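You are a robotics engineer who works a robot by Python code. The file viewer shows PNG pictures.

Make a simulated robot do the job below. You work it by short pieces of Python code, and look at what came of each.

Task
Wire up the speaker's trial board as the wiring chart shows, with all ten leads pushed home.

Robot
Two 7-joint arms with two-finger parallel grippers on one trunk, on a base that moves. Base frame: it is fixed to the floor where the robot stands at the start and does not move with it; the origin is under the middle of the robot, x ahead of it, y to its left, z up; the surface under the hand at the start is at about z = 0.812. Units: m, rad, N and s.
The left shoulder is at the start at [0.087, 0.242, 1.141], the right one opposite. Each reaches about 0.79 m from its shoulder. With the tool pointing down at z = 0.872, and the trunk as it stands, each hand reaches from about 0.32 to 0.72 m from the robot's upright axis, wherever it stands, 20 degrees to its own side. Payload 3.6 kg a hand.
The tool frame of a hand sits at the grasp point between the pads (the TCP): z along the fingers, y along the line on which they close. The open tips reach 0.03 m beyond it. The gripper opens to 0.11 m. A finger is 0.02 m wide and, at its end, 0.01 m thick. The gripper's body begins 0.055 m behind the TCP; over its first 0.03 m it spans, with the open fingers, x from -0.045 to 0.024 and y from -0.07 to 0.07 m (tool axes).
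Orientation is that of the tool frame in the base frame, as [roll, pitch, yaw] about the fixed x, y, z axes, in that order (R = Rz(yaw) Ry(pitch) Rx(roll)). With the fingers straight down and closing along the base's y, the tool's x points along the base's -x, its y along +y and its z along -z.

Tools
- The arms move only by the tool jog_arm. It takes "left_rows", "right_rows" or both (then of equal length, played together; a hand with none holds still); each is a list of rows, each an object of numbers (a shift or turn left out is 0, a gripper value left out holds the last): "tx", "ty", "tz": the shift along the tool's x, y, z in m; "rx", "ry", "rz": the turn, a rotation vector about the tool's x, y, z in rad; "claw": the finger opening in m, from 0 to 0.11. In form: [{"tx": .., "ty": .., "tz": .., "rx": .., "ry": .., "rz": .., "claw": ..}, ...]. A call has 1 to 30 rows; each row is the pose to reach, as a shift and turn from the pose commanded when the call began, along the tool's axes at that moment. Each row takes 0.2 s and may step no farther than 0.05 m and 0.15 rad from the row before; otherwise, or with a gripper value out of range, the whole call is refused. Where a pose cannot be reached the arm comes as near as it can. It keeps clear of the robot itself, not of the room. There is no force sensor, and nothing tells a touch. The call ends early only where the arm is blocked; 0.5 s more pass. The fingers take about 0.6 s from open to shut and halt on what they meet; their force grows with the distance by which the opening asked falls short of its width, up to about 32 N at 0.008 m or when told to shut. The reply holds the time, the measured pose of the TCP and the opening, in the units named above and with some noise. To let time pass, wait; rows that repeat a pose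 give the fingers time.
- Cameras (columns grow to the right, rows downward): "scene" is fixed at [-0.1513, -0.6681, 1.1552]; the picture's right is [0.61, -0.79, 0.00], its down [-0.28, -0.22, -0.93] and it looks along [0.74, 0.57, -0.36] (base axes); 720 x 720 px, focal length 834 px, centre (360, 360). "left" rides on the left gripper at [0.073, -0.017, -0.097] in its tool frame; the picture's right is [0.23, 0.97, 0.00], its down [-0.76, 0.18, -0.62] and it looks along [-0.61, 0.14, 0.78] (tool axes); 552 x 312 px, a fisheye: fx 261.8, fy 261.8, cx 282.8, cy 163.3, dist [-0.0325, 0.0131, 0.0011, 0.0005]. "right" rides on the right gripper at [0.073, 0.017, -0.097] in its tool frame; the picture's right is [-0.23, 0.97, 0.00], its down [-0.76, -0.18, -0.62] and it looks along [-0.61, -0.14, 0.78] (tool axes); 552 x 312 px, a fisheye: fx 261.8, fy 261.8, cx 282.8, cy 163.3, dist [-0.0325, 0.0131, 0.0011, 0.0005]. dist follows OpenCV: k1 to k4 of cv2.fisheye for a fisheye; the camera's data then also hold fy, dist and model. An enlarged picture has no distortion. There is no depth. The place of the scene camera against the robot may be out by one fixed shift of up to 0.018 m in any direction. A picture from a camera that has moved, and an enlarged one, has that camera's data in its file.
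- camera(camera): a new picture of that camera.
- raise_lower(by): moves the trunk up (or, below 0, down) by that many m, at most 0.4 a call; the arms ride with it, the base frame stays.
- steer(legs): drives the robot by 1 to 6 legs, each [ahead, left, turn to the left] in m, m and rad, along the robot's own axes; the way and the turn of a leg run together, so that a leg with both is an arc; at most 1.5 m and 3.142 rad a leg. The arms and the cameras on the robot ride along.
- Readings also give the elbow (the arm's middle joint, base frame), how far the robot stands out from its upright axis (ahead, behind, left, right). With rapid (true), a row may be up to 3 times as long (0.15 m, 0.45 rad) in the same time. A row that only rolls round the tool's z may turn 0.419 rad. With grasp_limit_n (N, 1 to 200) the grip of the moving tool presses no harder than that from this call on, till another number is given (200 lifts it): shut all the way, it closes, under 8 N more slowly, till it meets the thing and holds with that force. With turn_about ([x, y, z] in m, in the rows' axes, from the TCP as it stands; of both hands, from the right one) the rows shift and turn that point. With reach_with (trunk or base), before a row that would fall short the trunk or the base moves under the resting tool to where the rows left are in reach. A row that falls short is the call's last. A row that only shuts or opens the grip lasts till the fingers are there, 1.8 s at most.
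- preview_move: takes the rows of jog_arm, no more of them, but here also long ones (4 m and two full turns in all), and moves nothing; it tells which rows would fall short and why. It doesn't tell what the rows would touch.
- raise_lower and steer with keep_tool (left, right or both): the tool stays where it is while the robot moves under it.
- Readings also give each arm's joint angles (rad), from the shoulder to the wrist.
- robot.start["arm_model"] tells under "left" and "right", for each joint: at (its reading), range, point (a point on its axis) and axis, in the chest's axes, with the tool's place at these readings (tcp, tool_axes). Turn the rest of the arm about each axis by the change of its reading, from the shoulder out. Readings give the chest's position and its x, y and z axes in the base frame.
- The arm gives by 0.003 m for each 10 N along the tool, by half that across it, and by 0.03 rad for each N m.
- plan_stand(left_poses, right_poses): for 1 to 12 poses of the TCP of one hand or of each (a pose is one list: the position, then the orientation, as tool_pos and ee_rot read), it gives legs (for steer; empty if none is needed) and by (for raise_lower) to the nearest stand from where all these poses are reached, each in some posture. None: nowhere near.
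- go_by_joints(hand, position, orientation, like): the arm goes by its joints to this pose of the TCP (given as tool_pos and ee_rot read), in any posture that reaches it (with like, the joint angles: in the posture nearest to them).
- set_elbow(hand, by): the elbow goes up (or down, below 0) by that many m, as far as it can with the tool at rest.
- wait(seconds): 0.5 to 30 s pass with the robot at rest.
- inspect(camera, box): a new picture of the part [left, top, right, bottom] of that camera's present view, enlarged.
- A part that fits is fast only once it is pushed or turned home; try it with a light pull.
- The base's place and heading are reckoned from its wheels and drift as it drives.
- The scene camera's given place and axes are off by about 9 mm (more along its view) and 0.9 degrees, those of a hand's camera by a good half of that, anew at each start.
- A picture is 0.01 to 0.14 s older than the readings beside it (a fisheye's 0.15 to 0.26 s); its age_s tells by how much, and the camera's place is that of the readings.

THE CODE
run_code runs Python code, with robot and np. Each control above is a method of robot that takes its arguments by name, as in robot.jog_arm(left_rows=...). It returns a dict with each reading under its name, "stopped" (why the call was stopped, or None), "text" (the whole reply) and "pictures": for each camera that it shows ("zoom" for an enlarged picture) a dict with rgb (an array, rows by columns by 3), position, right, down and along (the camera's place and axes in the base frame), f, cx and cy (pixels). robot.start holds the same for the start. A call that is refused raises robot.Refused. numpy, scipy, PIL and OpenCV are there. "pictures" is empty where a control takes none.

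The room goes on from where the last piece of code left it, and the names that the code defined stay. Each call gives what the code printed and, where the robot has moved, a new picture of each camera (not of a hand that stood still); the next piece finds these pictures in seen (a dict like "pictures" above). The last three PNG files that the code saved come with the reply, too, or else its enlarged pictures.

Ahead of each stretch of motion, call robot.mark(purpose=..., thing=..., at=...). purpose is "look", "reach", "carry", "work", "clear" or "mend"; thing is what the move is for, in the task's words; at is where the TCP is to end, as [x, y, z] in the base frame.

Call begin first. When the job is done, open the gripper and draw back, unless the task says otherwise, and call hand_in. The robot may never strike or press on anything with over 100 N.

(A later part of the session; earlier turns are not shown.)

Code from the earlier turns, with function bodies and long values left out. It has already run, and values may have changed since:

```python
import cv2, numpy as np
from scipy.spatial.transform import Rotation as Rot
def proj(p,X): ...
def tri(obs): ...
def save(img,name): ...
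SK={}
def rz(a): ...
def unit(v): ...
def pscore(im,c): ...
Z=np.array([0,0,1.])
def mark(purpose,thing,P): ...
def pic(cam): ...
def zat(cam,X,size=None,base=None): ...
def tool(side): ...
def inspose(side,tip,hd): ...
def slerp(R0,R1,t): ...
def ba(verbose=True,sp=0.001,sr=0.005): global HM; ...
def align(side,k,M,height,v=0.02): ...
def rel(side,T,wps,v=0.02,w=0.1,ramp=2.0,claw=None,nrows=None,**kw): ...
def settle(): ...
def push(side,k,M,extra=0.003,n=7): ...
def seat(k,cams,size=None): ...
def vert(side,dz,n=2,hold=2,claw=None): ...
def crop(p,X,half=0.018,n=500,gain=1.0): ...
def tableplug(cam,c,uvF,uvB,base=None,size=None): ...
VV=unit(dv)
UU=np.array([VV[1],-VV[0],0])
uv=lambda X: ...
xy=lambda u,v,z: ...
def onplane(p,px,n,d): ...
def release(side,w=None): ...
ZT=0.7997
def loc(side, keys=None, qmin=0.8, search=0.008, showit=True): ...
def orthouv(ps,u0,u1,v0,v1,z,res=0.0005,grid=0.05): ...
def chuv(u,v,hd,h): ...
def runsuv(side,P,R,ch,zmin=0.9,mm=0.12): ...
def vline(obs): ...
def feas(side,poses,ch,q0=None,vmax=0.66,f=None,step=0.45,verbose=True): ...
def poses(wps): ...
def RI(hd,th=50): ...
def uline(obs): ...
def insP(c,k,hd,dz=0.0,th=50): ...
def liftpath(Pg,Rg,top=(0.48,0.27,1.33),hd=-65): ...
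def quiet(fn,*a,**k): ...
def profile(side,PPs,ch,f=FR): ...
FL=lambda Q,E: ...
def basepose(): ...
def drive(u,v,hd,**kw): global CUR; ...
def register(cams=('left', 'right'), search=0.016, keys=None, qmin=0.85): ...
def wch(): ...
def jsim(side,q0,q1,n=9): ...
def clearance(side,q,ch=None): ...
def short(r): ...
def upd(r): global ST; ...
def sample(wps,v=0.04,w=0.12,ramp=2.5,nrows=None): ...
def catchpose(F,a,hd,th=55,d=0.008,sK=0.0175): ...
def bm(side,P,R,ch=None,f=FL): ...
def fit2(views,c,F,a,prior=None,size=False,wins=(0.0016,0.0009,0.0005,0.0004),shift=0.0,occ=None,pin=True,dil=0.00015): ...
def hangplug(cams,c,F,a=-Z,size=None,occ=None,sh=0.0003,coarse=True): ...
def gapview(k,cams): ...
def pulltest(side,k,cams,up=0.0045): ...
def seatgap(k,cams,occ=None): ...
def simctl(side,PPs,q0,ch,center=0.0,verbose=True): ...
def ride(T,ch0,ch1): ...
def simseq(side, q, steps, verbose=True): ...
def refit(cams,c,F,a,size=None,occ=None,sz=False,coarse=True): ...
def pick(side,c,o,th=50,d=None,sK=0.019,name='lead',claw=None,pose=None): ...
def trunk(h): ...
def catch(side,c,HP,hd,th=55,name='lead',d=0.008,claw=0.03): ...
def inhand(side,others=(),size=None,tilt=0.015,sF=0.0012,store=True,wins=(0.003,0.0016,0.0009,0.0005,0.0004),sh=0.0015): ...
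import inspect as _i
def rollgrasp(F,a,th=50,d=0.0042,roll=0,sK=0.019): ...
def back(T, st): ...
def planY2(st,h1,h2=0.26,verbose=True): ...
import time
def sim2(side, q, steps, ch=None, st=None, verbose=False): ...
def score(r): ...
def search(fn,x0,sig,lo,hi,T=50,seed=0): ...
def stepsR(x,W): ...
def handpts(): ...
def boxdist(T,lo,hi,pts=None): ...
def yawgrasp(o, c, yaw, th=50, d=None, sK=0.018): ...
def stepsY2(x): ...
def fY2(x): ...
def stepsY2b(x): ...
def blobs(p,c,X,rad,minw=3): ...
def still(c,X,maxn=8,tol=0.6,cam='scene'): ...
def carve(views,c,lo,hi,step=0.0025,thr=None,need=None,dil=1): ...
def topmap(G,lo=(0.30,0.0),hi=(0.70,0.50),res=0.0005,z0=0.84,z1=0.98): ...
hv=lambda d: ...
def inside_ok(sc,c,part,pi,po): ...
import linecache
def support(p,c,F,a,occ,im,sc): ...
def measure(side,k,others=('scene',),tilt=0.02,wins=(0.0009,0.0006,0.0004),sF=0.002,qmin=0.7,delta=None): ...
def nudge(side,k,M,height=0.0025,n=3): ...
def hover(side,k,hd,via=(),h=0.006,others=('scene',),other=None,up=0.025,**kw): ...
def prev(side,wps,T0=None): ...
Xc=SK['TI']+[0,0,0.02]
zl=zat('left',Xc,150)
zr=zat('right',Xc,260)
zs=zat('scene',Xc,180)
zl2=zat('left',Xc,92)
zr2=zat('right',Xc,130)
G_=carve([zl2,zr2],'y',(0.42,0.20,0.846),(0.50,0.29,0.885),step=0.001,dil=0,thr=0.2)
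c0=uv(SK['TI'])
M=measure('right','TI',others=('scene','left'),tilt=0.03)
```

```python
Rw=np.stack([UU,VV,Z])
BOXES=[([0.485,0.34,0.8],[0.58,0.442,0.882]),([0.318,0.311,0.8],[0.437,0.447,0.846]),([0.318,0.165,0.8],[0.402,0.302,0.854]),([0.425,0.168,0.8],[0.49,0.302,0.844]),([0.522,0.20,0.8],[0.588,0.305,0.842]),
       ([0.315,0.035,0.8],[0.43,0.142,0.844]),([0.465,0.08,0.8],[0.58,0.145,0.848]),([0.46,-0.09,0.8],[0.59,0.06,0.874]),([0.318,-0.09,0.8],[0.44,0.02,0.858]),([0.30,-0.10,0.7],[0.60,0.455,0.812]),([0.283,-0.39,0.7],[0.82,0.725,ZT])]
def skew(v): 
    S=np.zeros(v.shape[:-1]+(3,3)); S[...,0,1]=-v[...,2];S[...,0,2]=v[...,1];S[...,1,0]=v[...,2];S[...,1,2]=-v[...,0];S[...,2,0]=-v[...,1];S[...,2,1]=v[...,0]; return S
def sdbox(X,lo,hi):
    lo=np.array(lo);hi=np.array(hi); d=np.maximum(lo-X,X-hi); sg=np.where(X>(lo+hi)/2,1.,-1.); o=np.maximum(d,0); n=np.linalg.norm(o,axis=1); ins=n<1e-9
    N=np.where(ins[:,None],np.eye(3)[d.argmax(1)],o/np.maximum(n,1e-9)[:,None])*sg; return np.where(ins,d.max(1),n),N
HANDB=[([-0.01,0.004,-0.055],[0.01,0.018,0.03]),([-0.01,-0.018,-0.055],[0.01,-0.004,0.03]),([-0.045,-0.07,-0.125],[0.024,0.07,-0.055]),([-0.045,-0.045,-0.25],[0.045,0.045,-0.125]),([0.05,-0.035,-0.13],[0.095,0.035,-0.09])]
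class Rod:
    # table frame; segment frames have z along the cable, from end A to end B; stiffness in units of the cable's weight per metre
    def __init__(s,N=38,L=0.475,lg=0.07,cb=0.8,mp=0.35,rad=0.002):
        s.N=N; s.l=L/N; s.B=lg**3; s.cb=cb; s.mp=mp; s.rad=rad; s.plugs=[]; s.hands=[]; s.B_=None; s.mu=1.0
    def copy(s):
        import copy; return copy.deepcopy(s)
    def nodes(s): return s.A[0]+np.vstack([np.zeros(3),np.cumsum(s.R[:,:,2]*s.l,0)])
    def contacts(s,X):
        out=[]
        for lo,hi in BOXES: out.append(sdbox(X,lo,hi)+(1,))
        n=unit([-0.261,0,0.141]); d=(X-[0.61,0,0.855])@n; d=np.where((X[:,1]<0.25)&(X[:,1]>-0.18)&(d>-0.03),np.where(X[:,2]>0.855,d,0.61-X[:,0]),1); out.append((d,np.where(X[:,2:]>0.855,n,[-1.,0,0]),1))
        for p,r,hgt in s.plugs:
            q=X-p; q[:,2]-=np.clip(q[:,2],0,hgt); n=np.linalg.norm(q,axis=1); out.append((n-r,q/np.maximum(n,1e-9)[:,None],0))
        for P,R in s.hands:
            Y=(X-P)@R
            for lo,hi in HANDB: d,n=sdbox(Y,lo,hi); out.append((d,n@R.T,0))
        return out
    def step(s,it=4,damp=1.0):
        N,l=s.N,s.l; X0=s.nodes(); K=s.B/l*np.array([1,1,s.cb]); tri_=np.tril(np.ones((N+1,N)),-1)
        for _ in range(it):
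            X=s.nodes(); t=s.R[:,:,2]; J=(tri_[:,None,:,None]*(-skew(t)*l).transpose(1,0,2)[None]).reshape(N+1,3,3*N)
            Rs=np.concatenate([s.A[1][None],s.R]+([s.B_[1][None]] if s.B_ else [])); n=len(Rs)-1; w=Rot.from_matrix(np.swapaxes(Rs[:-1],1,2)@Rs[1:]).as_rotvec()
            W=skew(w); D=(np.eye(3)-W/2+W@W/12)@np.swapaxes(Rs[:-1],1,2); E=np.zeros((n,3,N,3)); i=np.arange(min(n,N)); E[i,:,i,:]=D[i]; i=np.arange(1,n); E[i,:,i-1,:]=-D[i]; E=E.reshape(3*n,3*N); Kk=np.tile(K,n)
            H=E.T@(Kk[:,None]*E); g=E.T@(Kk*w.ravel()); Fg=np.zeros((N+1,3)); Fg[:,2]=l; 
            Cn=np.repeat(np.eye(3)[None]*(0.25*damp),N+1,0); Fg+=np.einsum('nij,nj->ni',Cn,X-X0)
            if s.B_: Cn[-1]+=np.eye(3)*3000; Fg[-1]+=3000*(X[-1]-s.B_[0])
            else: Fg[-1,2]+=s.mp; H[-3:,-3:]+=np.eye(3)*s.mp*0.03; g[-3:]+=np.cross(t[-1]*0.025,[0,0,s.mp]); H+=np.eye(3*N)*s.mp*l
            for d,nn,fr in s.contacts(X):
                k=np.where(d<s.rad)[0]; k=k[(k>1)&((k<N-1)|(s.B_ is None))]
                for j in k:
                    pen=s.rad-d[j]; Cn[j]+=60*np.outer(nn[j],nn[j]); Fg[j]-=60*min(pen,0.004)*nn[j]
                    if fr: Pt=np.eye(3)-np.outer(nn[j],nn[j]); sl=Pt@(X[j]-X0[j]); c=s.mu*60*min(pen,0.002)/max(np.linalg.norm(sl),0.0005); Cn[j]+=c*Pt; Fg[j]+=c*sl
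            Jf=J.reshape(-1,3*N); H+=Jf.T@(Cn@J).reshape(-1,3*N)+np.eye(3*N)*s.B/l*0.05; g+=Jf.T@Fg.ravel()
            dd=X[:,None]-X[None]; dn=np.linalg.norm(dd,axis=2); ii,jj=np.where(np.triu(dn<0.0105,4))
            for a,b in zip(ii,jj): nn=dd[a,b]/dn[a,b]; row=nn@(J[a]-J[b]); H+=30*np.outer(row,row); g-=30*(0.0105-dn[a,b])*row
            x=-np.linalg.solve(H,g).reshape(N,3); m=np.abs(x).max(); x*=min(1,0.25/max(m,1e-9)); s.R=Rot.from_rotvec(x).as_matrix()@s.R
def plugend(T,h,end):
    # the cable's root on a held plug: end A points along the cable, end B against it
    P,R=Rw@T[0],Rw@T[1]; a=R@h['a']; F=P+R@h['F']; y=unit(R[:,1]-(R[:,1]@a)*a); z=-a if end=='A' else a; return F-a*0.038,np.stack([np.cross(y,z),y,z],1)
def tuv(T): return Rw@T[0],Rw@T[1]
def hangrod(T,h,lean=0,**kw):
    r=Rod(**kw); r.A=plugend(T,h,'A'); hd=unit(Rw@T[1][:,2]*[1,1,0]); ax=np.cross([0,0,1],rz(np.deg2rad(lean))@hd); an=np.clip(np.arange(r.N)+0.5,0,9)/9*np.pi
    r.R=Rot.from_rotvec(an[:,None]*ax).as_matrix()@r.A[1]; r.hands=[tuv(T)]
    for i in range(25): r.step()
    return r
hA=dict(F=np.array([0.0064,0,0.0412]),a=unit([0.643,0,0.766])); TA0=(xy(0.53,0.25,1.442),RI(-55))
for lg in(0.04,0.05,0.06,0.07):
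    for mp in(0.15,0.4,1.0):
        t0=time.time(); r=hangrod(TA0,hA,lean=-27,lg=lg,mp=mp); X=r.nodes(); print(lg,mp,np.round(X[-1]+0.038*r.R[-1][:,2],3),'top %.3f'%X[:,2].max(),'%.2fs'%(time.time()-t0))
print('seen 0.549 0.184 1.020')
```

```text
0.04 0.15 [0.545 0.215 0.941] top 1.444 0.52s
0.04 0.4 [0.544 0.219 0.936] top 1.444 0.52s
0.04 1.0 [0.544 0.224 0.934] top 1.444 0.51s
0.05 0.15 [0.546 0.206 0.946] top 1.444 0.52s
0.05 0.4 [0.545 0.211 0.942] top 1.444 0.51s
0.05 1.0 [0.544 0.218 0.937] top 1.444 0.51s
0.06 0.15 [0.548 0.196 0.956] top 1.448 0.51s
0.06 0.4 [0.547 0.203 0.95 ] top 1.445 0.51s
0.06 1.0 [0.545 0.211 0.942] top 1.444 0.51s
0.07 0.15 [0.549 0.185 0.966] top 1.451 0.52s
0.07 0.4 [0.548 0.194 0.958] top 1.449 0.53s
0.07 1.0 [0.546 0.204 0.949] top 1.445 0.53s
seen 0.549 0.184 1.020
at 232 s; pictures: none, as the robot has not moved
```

```python
ROOT=0.058
def plugend(T,h,end):
    P,R=Rw@T[0],Rw@T[1]; a=R@h['a']; F=P+R@h['F']; y=unit(R[:,1]-(R[:,1]@a)*a); z=-a if end=='A' else a; return F-a*ROOT,np.stack([np.cross(y,z),y,z],1)
def grab(r,T,h,end='B'):
    # the hand at T takes the hanging plug; remember the plug's roll in the hand
    P,R=plugend(T,h,'B'); r.roll=R.T@r.R[-1]; an=np.arctan2(r.roll[1,0],r.roll[0,0]); r.roll=rz(an); r.B_=(P,R@r.roll)
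def run(r,hA,hB,TA,TB,wa=None,wb=None,onA=True,onB=True,v=0.02,it=3,rest=6):
    n=max([len(sample([T]+list(w),v,0.12,0.5)[0]) for T,w in((TA,wa),(TB,wb)) if w]+[1])
    PA=sample([TA]+list(wa),v,0.12,0.5,n) if wa else None; PB=sample([TB]+list(wb),v,0.12,0.5,n) if wb else None
    for i in range(n+rest):
        j=min(i,n-1); Ta=(PA[0][j],PA[1][j]) if PA else TA; Tb=(PB[0][j],PB[1][j]) if PB else TB; r.hands=[]
        if onA: r.A=plugend(Ta,hA,'A'); r.hands.append(tuv(Ta))
        if onB and Tb is not None: P,R=plugend(Tb,hB,'B'); r.B_=(P,R@r.roll); r.hands.append(tuv(Tb))
        r.step(it)
    return Ta,Tb
def rodpts(r):
    X=r.nodes(); return np.vstack([r.A[0]-ROOT*r.A[1][:,2],X,X[-1]+ROOT*(r.B_[1][:,2] if r.B_ else r.R[-1][:,2])])
def overlay(p,rods,size=640):
    im=p['rgb'].copy()
    for r,col in zip(rods,[(255,0,255),(0,255,0),(255,255,255),(0,255,255)]): cv2.polylines(im,[np.round((proj(p,rodpts(r)@Rw)-0.5)*16).astype(np.int32)],False,col,1,cv2.LINE_AA,4)
    return cv2.resize(im,(size,size))
hB=dict(F=np.array([0.0079,0,0.0386]),a=unit([0.56,0,0.829])); hA=dict(F=np.array([0.0067,0,0.041]),a=unit([0.66,0,0.75]))
def hpose(h,F,hd): th=np.rad2deg(np.arctan2(h['a'][2],h['a'][0])); R=RI(hd,th); return F-R@h['F'],R
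TB0=hpose(hB,xy(0.549,0.184,1.02),40); PhRO=hpose(hA,SK['RO']+[0,0,0.021],-20); PhTI=hpose(hB,SK['TI']+[0,0,0.019],25)
def replay(lg,cb,mu=1.0,mp=None):
    r=hangrod(TA0,hA,lean=-27,lg=lg,mp=mp if mp is not None else max(lg**3/6.25e-4-0.4,0.05),cb=cb,L=0.435,N=35); r.mu=mu; X=rodpts(r); grab(r,TB0,hB)
    Ta,Tb=run(r,hA,hB,TA0,TB0,[(TA0[0]-[0,0,0.07],TA0[1])],rest=0)
    Ta,Tb=run(r,hA,hB,Ta,Tb,[(xy(0.55,0.33,1.15),RI(-55)),(PhRO[0]-0.07*hv(-30)+[0,0,0.02],PhRO[1]),PhRO,(PhRO[0]-[0,0,0.021],PhRO[1])],[(xy(0.45,0.03,1.08),RI(35,55))])
    r.plugs=[(uv(SK['RO']),0.006,0.03)]; r1=r.copy()
    Ta,Tb=run(r,hA,hB,Ta,Tb,None,[(xy(0.41,0.14,1.03),RI(35,56)),(xy(0.418,0.215,0.96),RI(25,56)),(PhTI[0]+[0,0,0.025],PhTI[1]),PhTI],onA=False)
    return X[-1],r1,r
zl=zat('left',Xc,190); zs=zat('scene',Xc,200); RS=[]
for lg,cb in[(0.07,0.8),(0.08,0.8),(0.095,0.8),(0.08,0.3)]:
    t0=time.time(); Xh,r1,r=replay(lg,cb); RS.append(r); print(lg,cb,np.round(Xh,3),'%.1fs'%(time.time()-t0))
save(np.hstack([overlay(zl,RS,800),overlay(zs,RS,800)]),'z1.png')
```

```text
0.07 0.8 [0.553 0.183 1.007] 1.6s
0.08 0.8 [0.553 0.183 1.007] 1.5s
0.095 0.8 [0.552 0.184 1.008] 1.0s
0.08 0.3 [0.554 0.184 1.007] 1.0s
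at 232 s; pictures: z1.png
```

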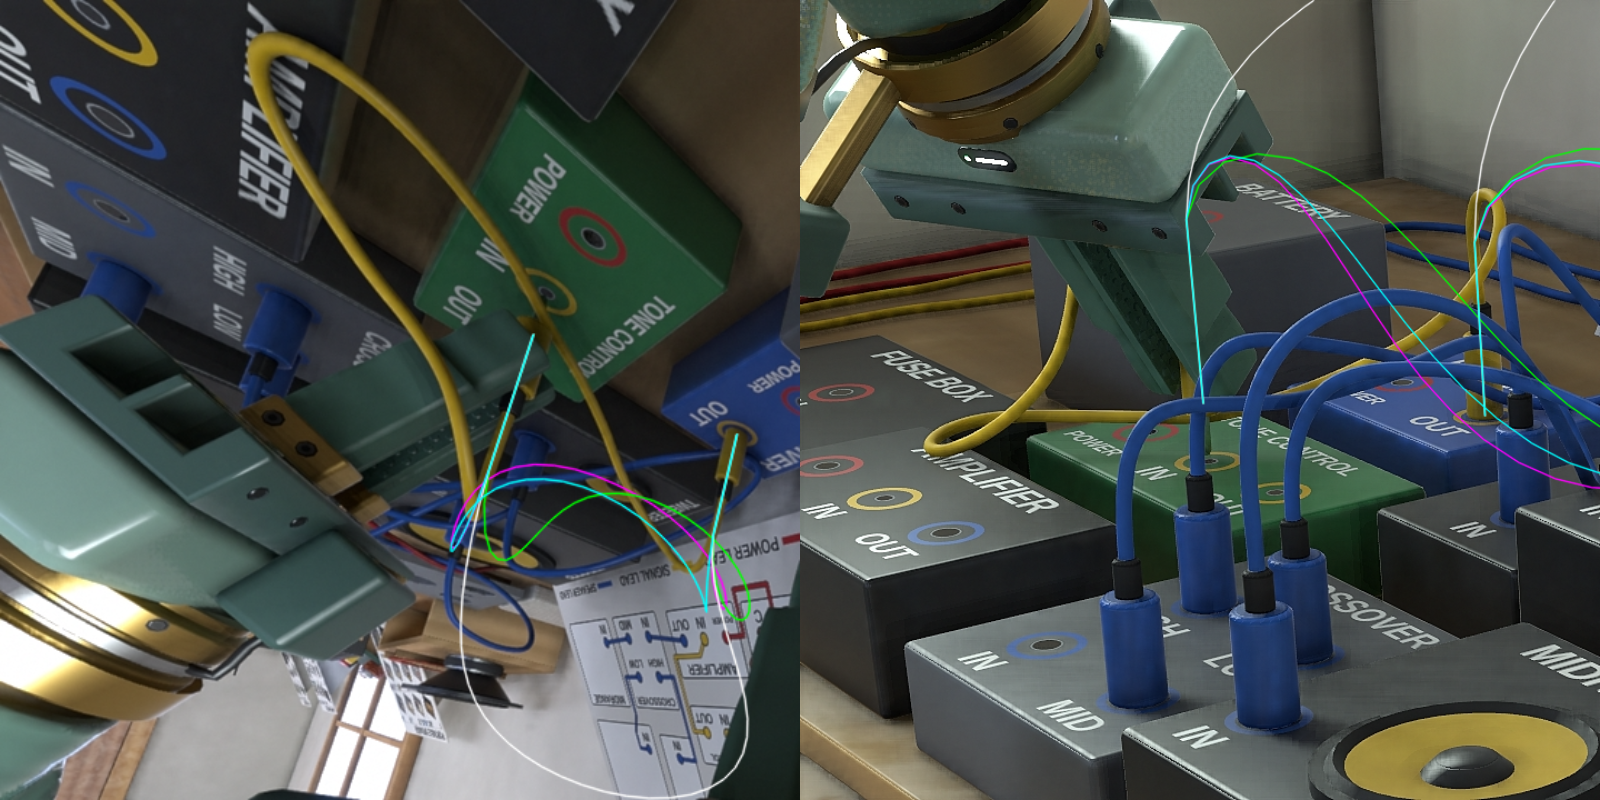

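```python
def rstep(s,it=4,damp=1.0):
    N,l=s.N,s.l; X0=s.nodes(); K=s.B/l*np.array([1,1,s.cb]); tri_=np.tril(np.ones((N+1,N)),-1); w0=getattr(s,'w',None)
    for _ in range(it+1):
        X=s.nodes(); t=s.R[:,:,2]
        Rs=np.concatenate([s.A[1][None],s.R]+([s.B_[1][None]] if s.B_ else [])); n=len(Rs)-1; w=Rot.from_matrix(np.swapaxes(Rs[:-1],1,2)@Rs[1:]).as_rotvec()
        if _==it: s.w=w; break
        if w0 is None: w0=w.copy()
        if len(w0)<n: w0=np.vstack([w0,w[len(w0):]])
        J=(tri_[:,None,:,None]*(-skew(t)*l).transpose(1,0,2)[None]).reshape(N+1,3,3*N)
        W=skew(w); D=(np.eye(3)-W/2+W@W/12)@np.swapaxes(Rs[:-1],1,2); E=np.zeros((n,3,N,3)); i=np.arange(min(n,N)); E[i,:,i,:]=D[i]; i=np.arange(1,n); E[i,:,i-1,:]=-D[i]; E=E.reshape(3*n,3*N); Kk=np.tile(K,n)
        dw=(w-w0[:n]).ravel(); cf=s.tau/np.maximum(np.abs(dw),0.03 if _==0 else 0.004)
        H=E.T@((Kk+cf)[:,None]*E); g=E.T@(Kk*w.ravel()+cf*dw); Fg=np.zeros((N+1,3)); Fg[:,2]=l
        Cn=np.repeat(np.eye(3)[None]*(0.15*damp),N+1,0); Fg+=np.einsum('nij,nj->ni',Cn,X-X0)
        if s.B_: Cn[-1]+=np.eye(3)*3000; Fg[-1]+=3000*(X[-1]-s.B_[0])
        else: Fg[-1,2]+=s.mp; H[-3:,-3:]+=np.eye(3)*s.mp*0.04; g[-3:]+=np.cross(t[-1]*0.04,[0,0,s.mp]); H+=np.eye(3*N)*s.mp*l
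        for d,nn,fr in s.contacts(X):
            k=np.where(d<s.rad)[0]; k=k[(k>1)&((k<N-1)|(s.B_ is None))]
            for j in k:
                pen=s.rad-d[j]; Cn[j]+=60*np.outer(nn[j],nn[j]); Fg[j]-=60*min(pen,0.004)*nn[j]
                if fr: Pt=np.eye(3)-np.outer(nn[j],nn[j]); sl=Pt@(X[j]-X0[j]); c=s.mu*60*min(pen,0.002)/max(np.linalg.norm(sl),0.0005); Cn[j]+=c*Pt; Fg[j]+=c*sl
        Jf=J.reshape(-1,3*N); H+=Jf.T@(Cn@J).reshape(-1,3*N)+np.eye(3*N)*s.B/l*0.05; g+=Jf.T@Fg.ravel()
        dd=X[:,None]-X[None]; dn=np.linalg.norm(dd,axis=2); ii,jj=np.where(np.triu(dn<0.0105,4))
        for a,b in zip(ii,jj): nn=dd[a,b]/dn[a,b]; row=nn@(J[a]-J[b]); H+=30*np.outer(row,row); g-=30*(0.0105-dn[a,b])*row
        x=-np.linalg.solve(H,g).reshape(N,3); m=np.abs(x).max(); x*=min(1,0.25/max(m,1e-9)); s.R=Rot.from_rotvec(x).as_matrix()@s.R
Rod.step=rstep; Rod.tau=0.0
from scipy.ndimage import distance_transform_edt as edt
zr=zat('right',Xc,260)
def fitscore(r,views):
    X=rodpts(r)[1:-1]@Rw; out=[]
    for p,D in views:
        px=np.clip(np.floor(proj(p,X)).astype(int),0,D.shape[0]-1); out.append(np.mean(np.minimum(D[px[:,1],px[:,0]]/p['f']*((X-p['position'])@p['along']),0.04)))
    return np.mean(out)*1000
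VW=[(p,edt(pscore(p['rgb'],'y')<0.15)) for p in(zl,zs)]
def replay(lg,cb,tau,mp,lean=-27):
    r=hangrod(TA0,hA,lean=lean,lg=lg,mp=mp,cb=cb,L=0.435,N=35); r.tau=tau; X=rodpts(r); grab(r,TB0,hB)
    Ta,Tb=run(r,hA,hB,TA0,TB0,[(TA0[0]-[0,0,0.07],TA0[1])],rest=0)
    Ta,Tb=run(r,hA,hB,Ta,Tb,[(xy(0.55,0.33,1.15),RI(-55)),(PhRO[0]-0.07*hv(-30)+[0,0,0.02],PhRO[1]),PhRO,(PhRO[0]-[0,0,0.021],PhRO[1])],[(xy(0.45,0.03,1.08),RI(35,55))],it=5)
    r.plugs=[(uv(SK['RO']),0.006,0.03)]; r1=r.copy()
    Ta,Tb=run(r,hA,hB,Ta,Tb,None,[(xy(0.41,0.14,1.03),RI(35,56)),(xy(0.418,0.215,0.96),RI(25,56)),(PhTI[0]+[0,0,0.025],PhTI[1]),PhTI],onA=False,it=5)
    return X[-1],r1,r
res=[]
for lg in(0.035,0.045,0.055,0.065):
    for tau in(0,0.0005,0.0015,0.004):
        for cb in(0.8,3):
            Xh,r1,r=replay(lg,cb,tau,0.3); X=r.nodes(); res.append((fitscore(r,VW),lg,tau,cb,r)); print(lg,tau,cb,'%.1f'%res[-1][0],np.round(X[17],2),end=' | ')
    print()
res.sort(key=lambda x:x[0]); save(np.hstack([overlay(zl,[x[-1] for x in res[:4]],800),overlay(zs,[x[-1] for x in res[:4]],800)]),'z1.png'); print([x[:4] for x in res[:4]])
```

```text
0.035 0 0.8 18.7 [0.5  0.11 0.85] | 0.035 0 3 18.0 [0.49 0.12 0.85] | 0.035 0.0005 0.8 16.0 [0.48 0.11 0.85] | 0.035 0.0005 3 15.7 [0.48 0.11 0.85] | 0.035 0.0015 0.8 16.9 [0.48 0.1  0.85] | 0.035 0.0015 3 16.8 [0.48 0.1  0.85] | 0.035 0.004 0.8 16.0 [0.48 0.08 0.84] | 0.035 0.004 3 16.7 [0.48 0.09 0.85] | 
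0.045 0 0.8 16.0 [0.46 0.1  0.84] | 0.045 0 3 14.6 [0.46 0.12 0.85] | 0.045 0.0005 0.8 15.0 [0.47 0.12 0.85] | 0.045 0.0005 3 15.2 [0.47 0.12 0.85] | 0.045 0.0015 0.8 14.9 [0.48 0.12 0.85] | 0.045 0.0015 3 14.8 [0.48 0.12 0.85] | 0.045 0.004 0.8 17.2 [0.5  0.08 0.85] | 0.045 0.004 3 17.3 [0.5  0.09 0.85] | 
0.055 0 0.8 16.7 [0.49 0.11 0.85] | 0.055 0 3 15.4 [0.48 0.13 0.85] | 0.055 0.0005 0.8 16.0 [0.48 0.13 0.85] | 0.055 0.0005 3 15.7 [0.48 0.14 0.85] | 0.055 0.0015 0.8 16.6 [0.51 0.1  0.85] | 0.055 0.0015 3 19.7 [0.52 0.13 0.85] | 0.055 0.004 0.8 16.9 [0.51 0.09 0.85] | 0.055 0.004 3 18.6 [0.53 0.11 0.85] | 
0.065 0 0.8 18.3 [0.52 0.12 0.85] | 0.065 0 3 17.6 [0.51 0.14 0.85] | 0.065 0.0005 0.8 17.7 [0.53 0.12 0.85] | 0.065 0.0005 3 16.3 [0.52 0.14 0.85] | 0.065 0.0015 0.8 18.2 [0.54 0.12 0.85] | 0.065 0.0015 3 19.5 [0.54 0.14 0.85] | 0.065 0.004 0.8 19.1 [0.55 0.11 0.85] | 0.065 0.004 3 21.4 [0.56 0.13 0.85] | 
[(np.float64(14.617329246920157), 0.045, 0, 3), (np.float64(14.844729144778382), 0.045, 0.0015, 3), (np.float64(14.856826993972627), 0.045, 0.0015, 0.8), (np.float64(15.017447252952936), 0.045, 0.0005, 0.8)]
at 232 s; pictures: z1.png
```

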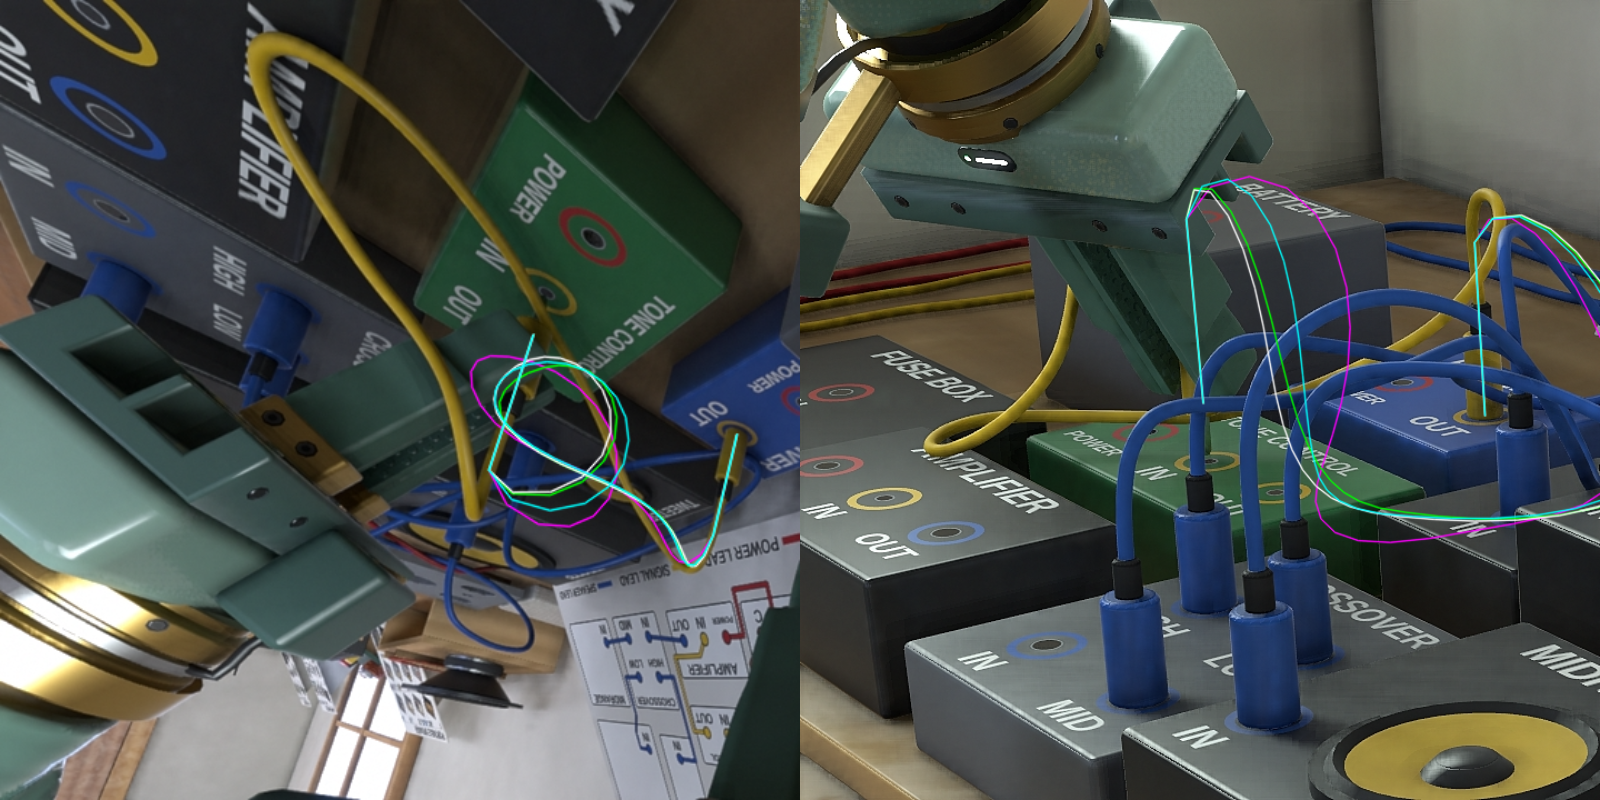

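```python
src=_i.getsource(rstep).replace("g=E.T@(Kk*w.ravel()+cf*dw)","g=E.T@(Kk*(w-s.wr[:n]).ravel()+cf*dw)"); linecache.cache['rs']=(len(src),None,src.splitlines(True),'rs'); exec(compile(src,'rs','exec'),globals()); Rod.step=rstep
def hangrod(T,h,lean=0,apex=0.25,sign=1,keep=1.0,tau=0,wid=0.018,**kw):
    r=Rod(**kw); r.A=plugend(T,h,'A'); hd=unit(Rw@T[1][:,2]*[1,1,0]); ax=np.cross([0,0,1],rz(np.deg2rad(lean))@hd); an=np.clip(np.arange(r.N)+0.5,0,9)/9*np.pi
    s_=np.arange(r.N+1)*r.l; k=np.exp(-0.5*((s_-apex)/wid)**2); r.wr=np.zeros((r.N+1,3)); r.wr[:,0]=sign*keep*np.pi*k/k.sum()
    r.R=Rot.from_rotvec(an[:,None]*ax).as_matrix()@r.A[1]; r.hands=[tuv(T)]
    for i in range(40): r.step()
    r.tau=tau; return r
def replay(lg,cb,tau,mp,keep):
    r=hangrod(TA0,hA,lean=-27,lg=lg,mp=mp,cb=cb,L=0.435,N=35,keep=keep,tau=tau); X=rodpts(r); grab(r,TB0,hB)
    Ta,Tb=run(r,hA,hB,TA0,TB0,[(TA0[0]-[0,0,0.07],TA0[1])],rest=0)
    Ta,Tb=run(r,hA,hB,Ta,Tb,[(xy(0.55,0.33,1.15),RI(-55)),(PhRO[0]-0.07*hv(-30)+[0,0,0.02],PhRO[1]),PhRO,(PhRO[0]-[0,0,0.021],PhRO[1])],[(xy(0.45,0.03,1.08),RI(35,55))],it=4)
    r.plugs=[(uv(SK['RO']),0.006,0.03)]; r1=r.copy()
    Ta,Tb=run(r,hA,hB,Ta,Tb,None,[(xy(0.41,0.14,1.03),RI(35,56)),(xy(0.418,0.215,0.96),RI(25,56)),(PhTI[0]+[0,0,0.025],PhTI[1]),PhTI],onA=False,it=4)
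    return X[-1],r1,r
res=[]
for lg in(0.045,0.055,0.065,0.075):
    for keep in(0.5,1.0):
        for cb in(0.8,3):
            Xh,r1,r=replay(lg,cb,0,0.3,keep); X=r.nodes(); res.append((fitscore(r,VW),lg,keep,cb,r)); print(lg,keep,cb,'%.1f'%res[-1][0],np.round(X[20],2),np.round(Xh,3))
res.sort(key=lambda x:x[0]); save(np.hstack([overlay(zl,[x[-1] for x in res[:4]],800),overlay(zs,[x[-1] for x in res[:4]],800)]),'z1.png'); print([x[:4] for x in res[:4]])
```

```text
0.045 0.5 0.8 16.4 [0.44 0.11 0.83] [0.547 0.213 0.981]
0.045 0.5 3 17.8 [0.45 0.13 0.83] [0.546 0.213 0.981]
0.045 1.0 0.8 16.1 [0.44 0.12 0.82] [0.546 0.213 0.982]
0.045 1.0 3 17.3 [0.44 0.13 0.82] [0.545 0.213 0.982]
0.055 0.5 0.8 17.0 [0.46 0.13 0.84] [0.548 0.204 0.989]
0.055 0.5 3 16.2 [0.46 0.15 0.85] [0.547 0.204 0.989]
0.055 1.0 0.8 17.2 [0.45 0.13 0.82] [0.547 0.204 0.992]
0.055 1.0 3 16.1 [0.46 0.16 0.84] [0.546 0.204 0.992]
0.065 0.5 0.8 16.6 [0.47 0.13 0.85] [0.55  0.195 0.999]
0.065 0.5 3 17.1 [0.49 0.16 0.84] [0.549 0.195 0.999]
0.065 1.0 0.8 15.3 [0.45 0.13 0.81] [0.548 0.195 1.004]
0.065 1.0 3 18.4 [0.46 0.14 0.82] [0.547 0.195 1.004]
0.075 0.5 0.8 19.1 [0.49 0.12 0.85] [0.551 0.185 1.009]
0.075 0.5 3 16.8 [0.51 0.15 0.85] [0.55  0.185 1.009]
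0.075 1.0 0.8 14.3 [0.44 0.13 0.82] [0.548 0.186 1.017]
0.075 1.0 3 16.7 [0.43 0.11 0.85] [0.547 0.186 1.017]
[(np.float64(14.293450758253858), 0.075, 1.0, 0.8), (np.float64(15.328985859754237), 0.065, 1.0, 0.8), (np.float64(16.06517211059368), 0.045, 1.0, 0.8), (np.float64(16.11566637695779), 0.055, 1.0, 3)]
at 232 s; pictures: z1.png
```

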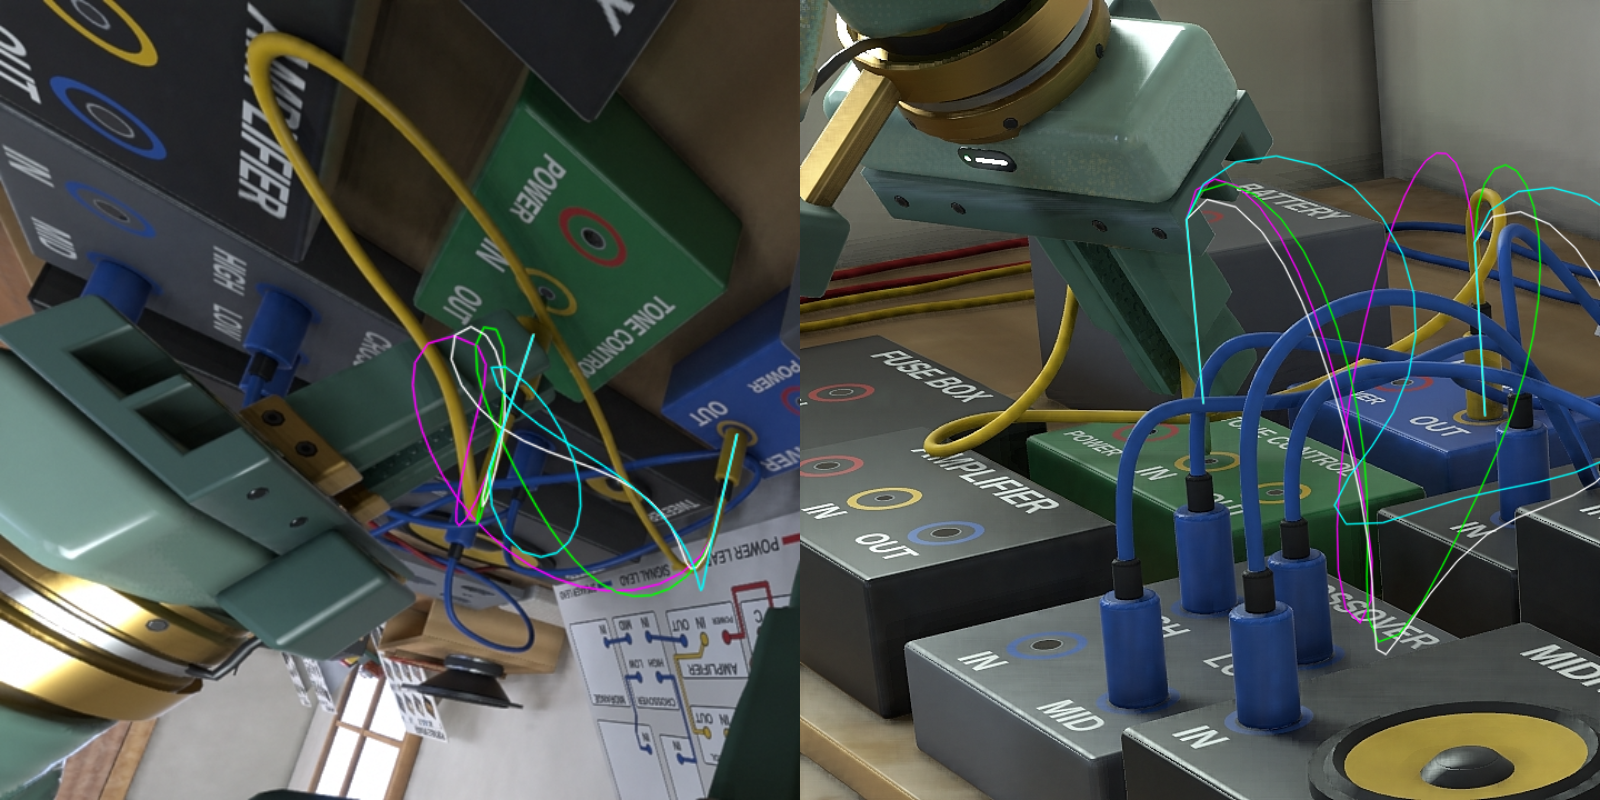

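```python
src=_i.getsource(rstep).replace("        if s.B_: Cn[-1]","        for j,p in s.pins: Cn[j]+=np.eye(3)*5; Fg[j]+=5*(X[j]-p)\n        if s.B_: Cn[-1]"); linecache.cache['rs']=(len(src),None,src.splitlines(True),'rs'); exec(compile(src,'rs','exec'),globals()); Rod.step=rstep; Rod.pins=[]
Xa,e_=tri([(zl,np.array([270,40])/800*552),(zs,np.array([930-800,445])/800*720)]); print(uv(Xa),e_)
def replay(lg,cb,keep,apex=0.25,tau=0,ja=20):
    r=hangrod(TA0,hA,lean=-27,lg=lg,mp=max(lg**3/6e-4-0.4,0.05),cb=cb,L=0.435,N=35,keep=keep,tau=tau,apex=apex); X=rodpts(r); grab(r,TB0,hB)
    Ta,Tb=run(r,hA,hB,TA0,TB0,[(TA0[0]-[0,0,0.07],TA0[1])],rest=0)
    Ta,Tb=run(r,hA,hB,Ta,Tb,[(xy(0.55,0.33,1.15),RI(-55)),(PhRO[0]-0.07*hv(-30)+[0,0,0.02],PhRO[1]),PhRO,(PhRO[0]-[0,0,0.021],PhRO[1])],[(xy(0.45,0.03,1.08),RI(35,55))],it=4)
    r.plugs=[(uv(SK['RO']),0.006,0.03)]; r1=r.copy()
    r.pins=[(ja,np.array([0.46,0.22,0.93]))]
    Ta,Tb=run(r,hA,hB,Ta,Tb,None,[(xy(0.41,0.14,1.03),RI(35,56))],onA=False,it=4,rest=0); r.pins=[(ja,np.array([0.42,0.30,0.88]))]
    Ta,Tb=run(r,hA,hB,Ta,Tb,None,[(xy(0.418,0.215,0.96),RI(25,56))],onA=False,it=4,rest=0); r.pins=[(ja,uv(Xa))]
    Ta,Tb=run(r,hA,hB,Ta,Tb,None,[(PhTI[0]+[0,0,0.025],PhTI[1]),PhTI],onA=False,it=4); r.pins=[]
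    Ta,Tb=run(r,hA,hB,Ta,Tb,None,[PhTI],onA=False,it=4,rest=25)
    return X[-1],r1,r
res=[]
for lg in(0.055,0.065,0.075):
    for keep in(0.5,1.0):
        for cb in(0.3,0.8,2):
            Xh,r1,r=replay(lg,cb,keep); X=r.nodes(); res.append((fitscore(r,VW),lg,keep,cb,r1,r)); print(lg,keep,cb,'%.1f'%res[-1][0],np.round(X[20],2),np.round(Xh,3))
res.sort(key=lambda x:x[0]); save(np.hstack([overlay(zl,[x[-1] for x in res[:4]],800),overlay(zs,[x[-1] for x in res[:4]],800)]),'z1.png'); print([x[:4] for x in res[:4]])
ps=pic('scene'); print(np.round(proj(ps,rodpts(res[0][-2])[::2]@Rw)).astype(int).tolist())
```

```text
[0.3793 0.272  0.8559] [0.0003 0.0003]
0.055 0.5 0.3 12.8 [0.42 0.29 0.84] [0.54  0.197 0.999]
0.055 0.5 0.8 13.4 [0.45 0.29 0.85] [0.542 0.197 0.999]
0.055 0.5 2 11.9 [0.47 0.28 0.85] [0.546 0.197 0.999]
0.055 1.0 0.3 14.3 [0.42 0.3  0.83] [0.533 0.199 1.007]
0.055 1.0 0.8 10.4 [0.41 0.26 0.84] [0.536 0.199 1.007]
0.055 1.0 2 13.9 [0.42 0.26 0.85] [0.54  0.198 1.006]
0.065 0.5 0.3 15.8 [0.42 0.29 0.83] [0.547 0.187 1.01 ]
0.065 0.5 0.8 14.7 [0.46 0.28 0.85] [0.546 0.186 1.01 ]
0.065 0.5 2 12.8 [0.5  0.27 0.85] [0.545 0.186 1.01 ]
0.065 1.0 0.3 11.8 [0.4  0.29 0.85] [0.541 0.191 1.021]
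0.065 1.0 0.8 11.7 [0.45 0.28 0.85] [0.537 0.188 1.021]
0.065 1.0 2 10.4 [0.47 0.27 0.85] [0.536 0.188 1.021]
0.075 0.5 0.3 10.8 [0.4  0.29 0.86] [0.552 0.186 1.009]
0.075 0.5 0.8 15.4 [0.46 0.27 0.85] [0.551 0.185 1.009]
0.075 0.5 2 13.6 [0.5  0.25 0.85] [0.55  0.185 1.009]
0.075 1.0 0.3 11.8 [0.4  0.3  0.85] [0.55  0.187 1.017]
0.075 1.0 0.8 13.0 [0.42 0.24 0.84] [0.548 0.186 1.017]
0.075 1.0 2 11.7 [0.44 0.24 0.84] [0.547 0.186 1.017]
[(np.float64(10.357087404571079), 0.055, 1.0, 0.8), (np.float64(10.406281057453791), 0.065, 1.0, 2), (np.float64(10.8271963851693), 0.075, 0.5, 0.3), (np.float64(11.684682745994687), 0.075, 1.0, 2)]
[[235, 288], [236, 237], [249, 230], [263, 234], [275, 242], [284, 250], [291, 255], [296, 255], [300, 251], [305, 246], [309, 240], [302, 222], [296, 199], [292, 176], [289, 151], [285, 127], [279, 103], [266, 84], [248, 90]]
at 232 s; pictures: z1.png
```

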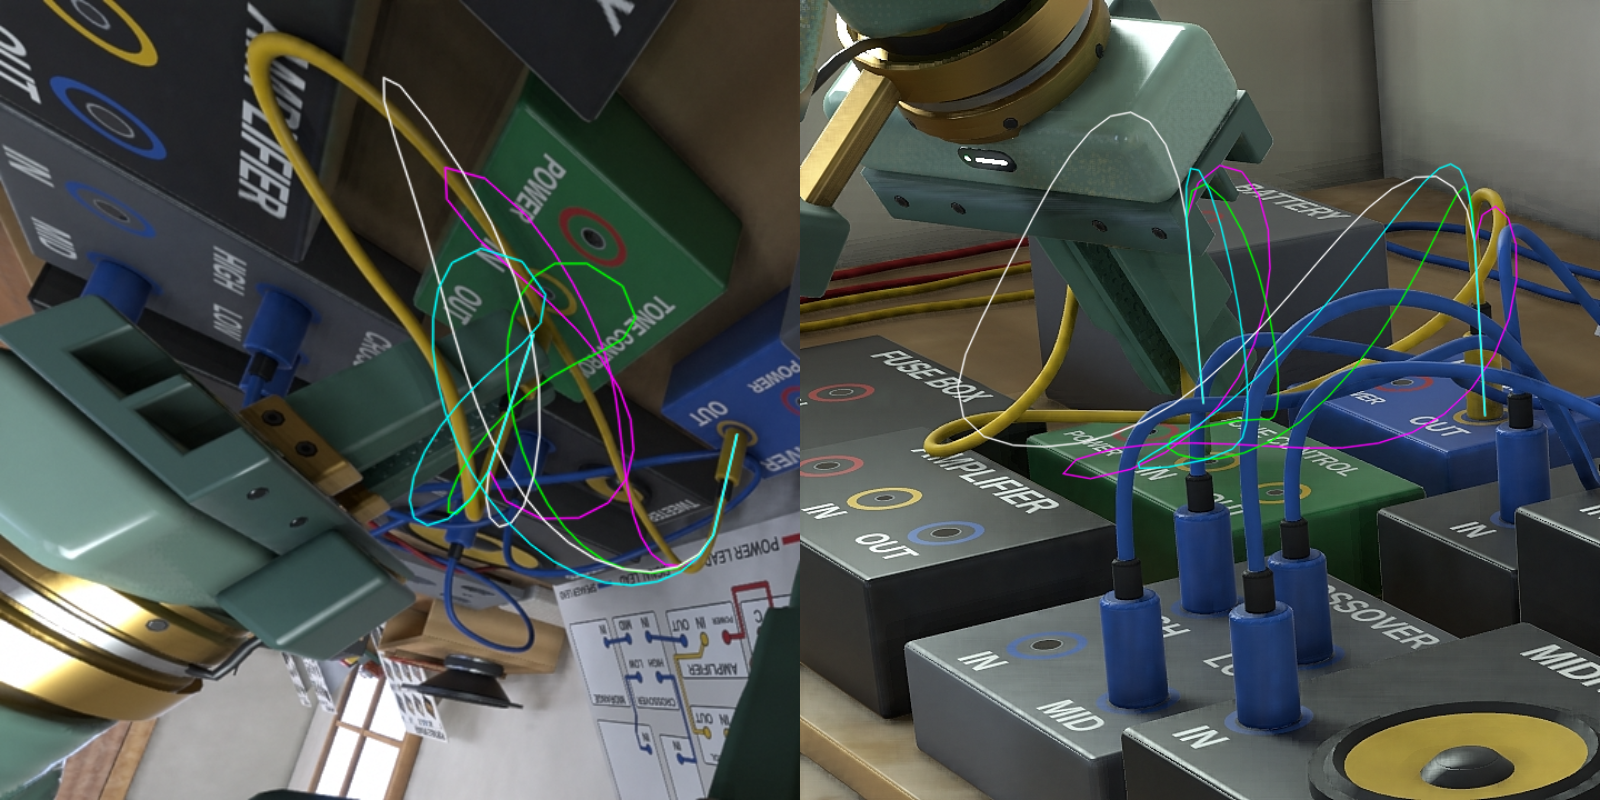

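```python
T=M['T']; dS=0.014*unit(-0.7*UU-0.7*VV); mark('mend','slack of the yellow lead from under its plug',T[0]+dS)
print(prev('right',[(T[0]+dS,T[1])],T))
r=rel('right',T,[(T[0]+dS,T[1])],nrows=3,ramp=1.0); settle()
zl=zat('left',Xc,92); zr=zat('right',Xc,140); zs=zat('scene',Xc,120)
save(np.hstack([cv2.resize(z['rgb'],(640,640)) for z in(zl,zr,zs)]),'z1.png')
G_=carve([zl,zr],'y',(0.42,0.20,0.846),(0.50,0.29,0.885),step=0.001,dil=0,thr=0.2)
save(topmap(G_,lo=(0.41,0.17),hi=(0.51,0.30),res=0.00015,z0=0.84,z1=0.90),'top.png')
```

```text
every row is in reach
at 234 s; pictures: scene, right, z1.png, top.png
```

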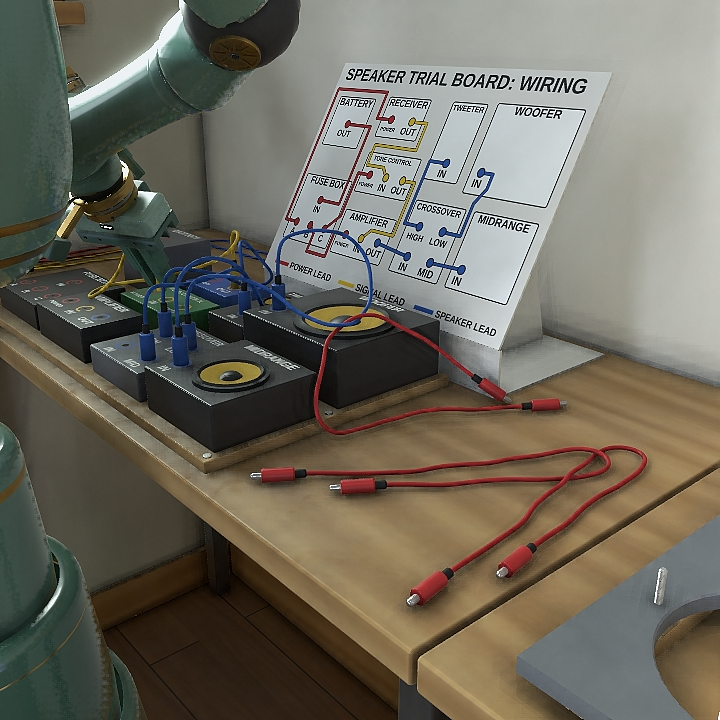

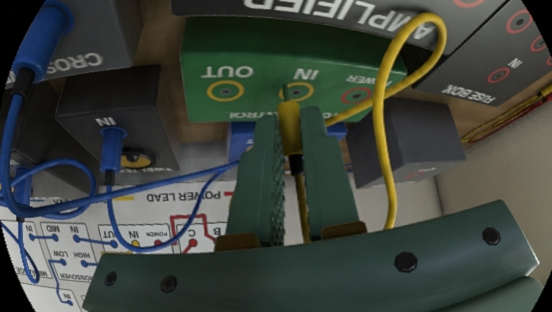

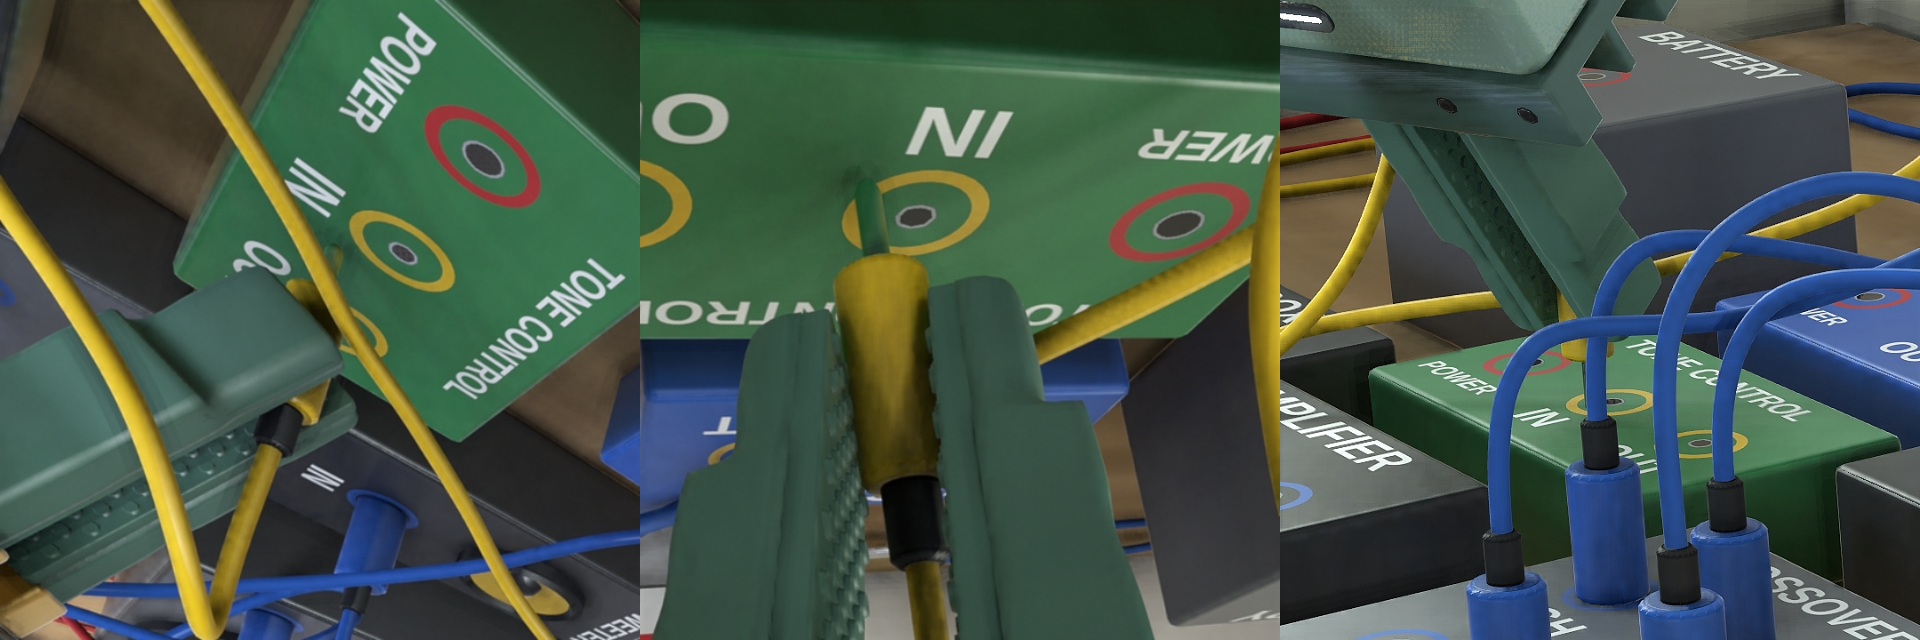

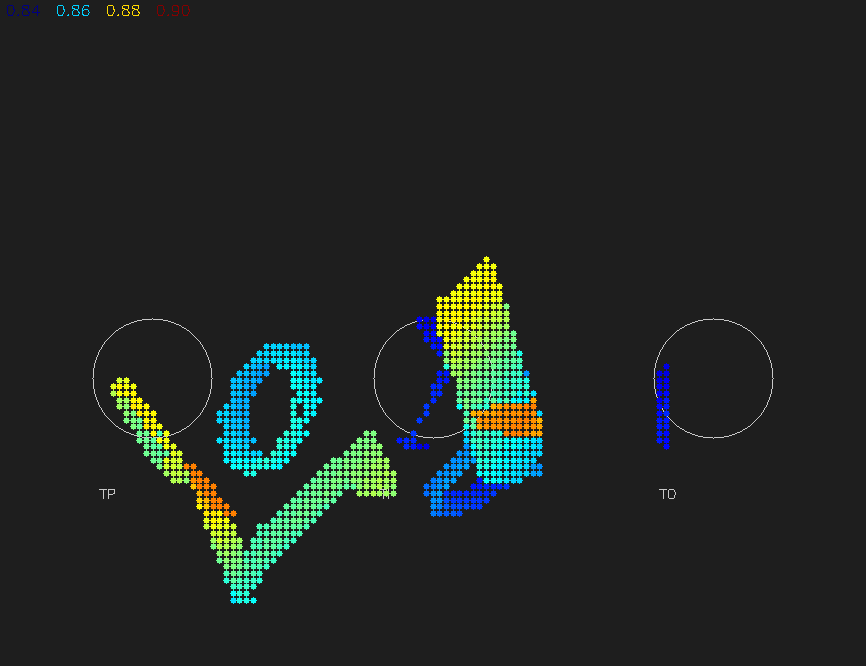

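```python
T=tool('right'); mark('carry','yellow lead, tone control IN end',T[0]-dS)
r=rel('right',T,[(T[0]-dS+[0.0004,-0.0003,0.0002],T[1])],nrows=3,ramp=1.0); settle()
loc('right',qmin=0.75,showit=False); M=measure('right','TI',others=('scene','left'),tilt=0.03)
```

```text
loc ['FI', 'AP', 'TP', 'TI', 'TO'] [-0.7  0.9 -0.7  0.1  0.  -0.6] res [0.01 0.   0.05 0.06 0.02]
right ring q 0.95 off [0.01 0.03 0.  ]
scene ring q 0.48 off [-0.13  0.15  0.  ]
left ring q 0.91 off [-0.02  0.16  0.  ]
along the ray: -0.4 mm [87, 94, 92, 74, 82, 92, 102, 132, 243, 300, 246, 160, 138, 129, 129, 139, 138, 120, 92, 82, 85]
tip - socket mm [-0.08  0.2   2.34] axis [-0.0187  0.0001 -0.9998] in tool [ 0.0081 -0.      0.0385] [ 0.5769 -0.001   0.8168] was [ 0.0081 -0.0001  0.0384] ['53/0.03/-0.03', '31/0.03/-0.04', '53/0.19/-0.00'] [-0.1   0.06 -0.05  0.02  0.   -0.  ]
at 235 s; pictures: scene, right, meas.png
```

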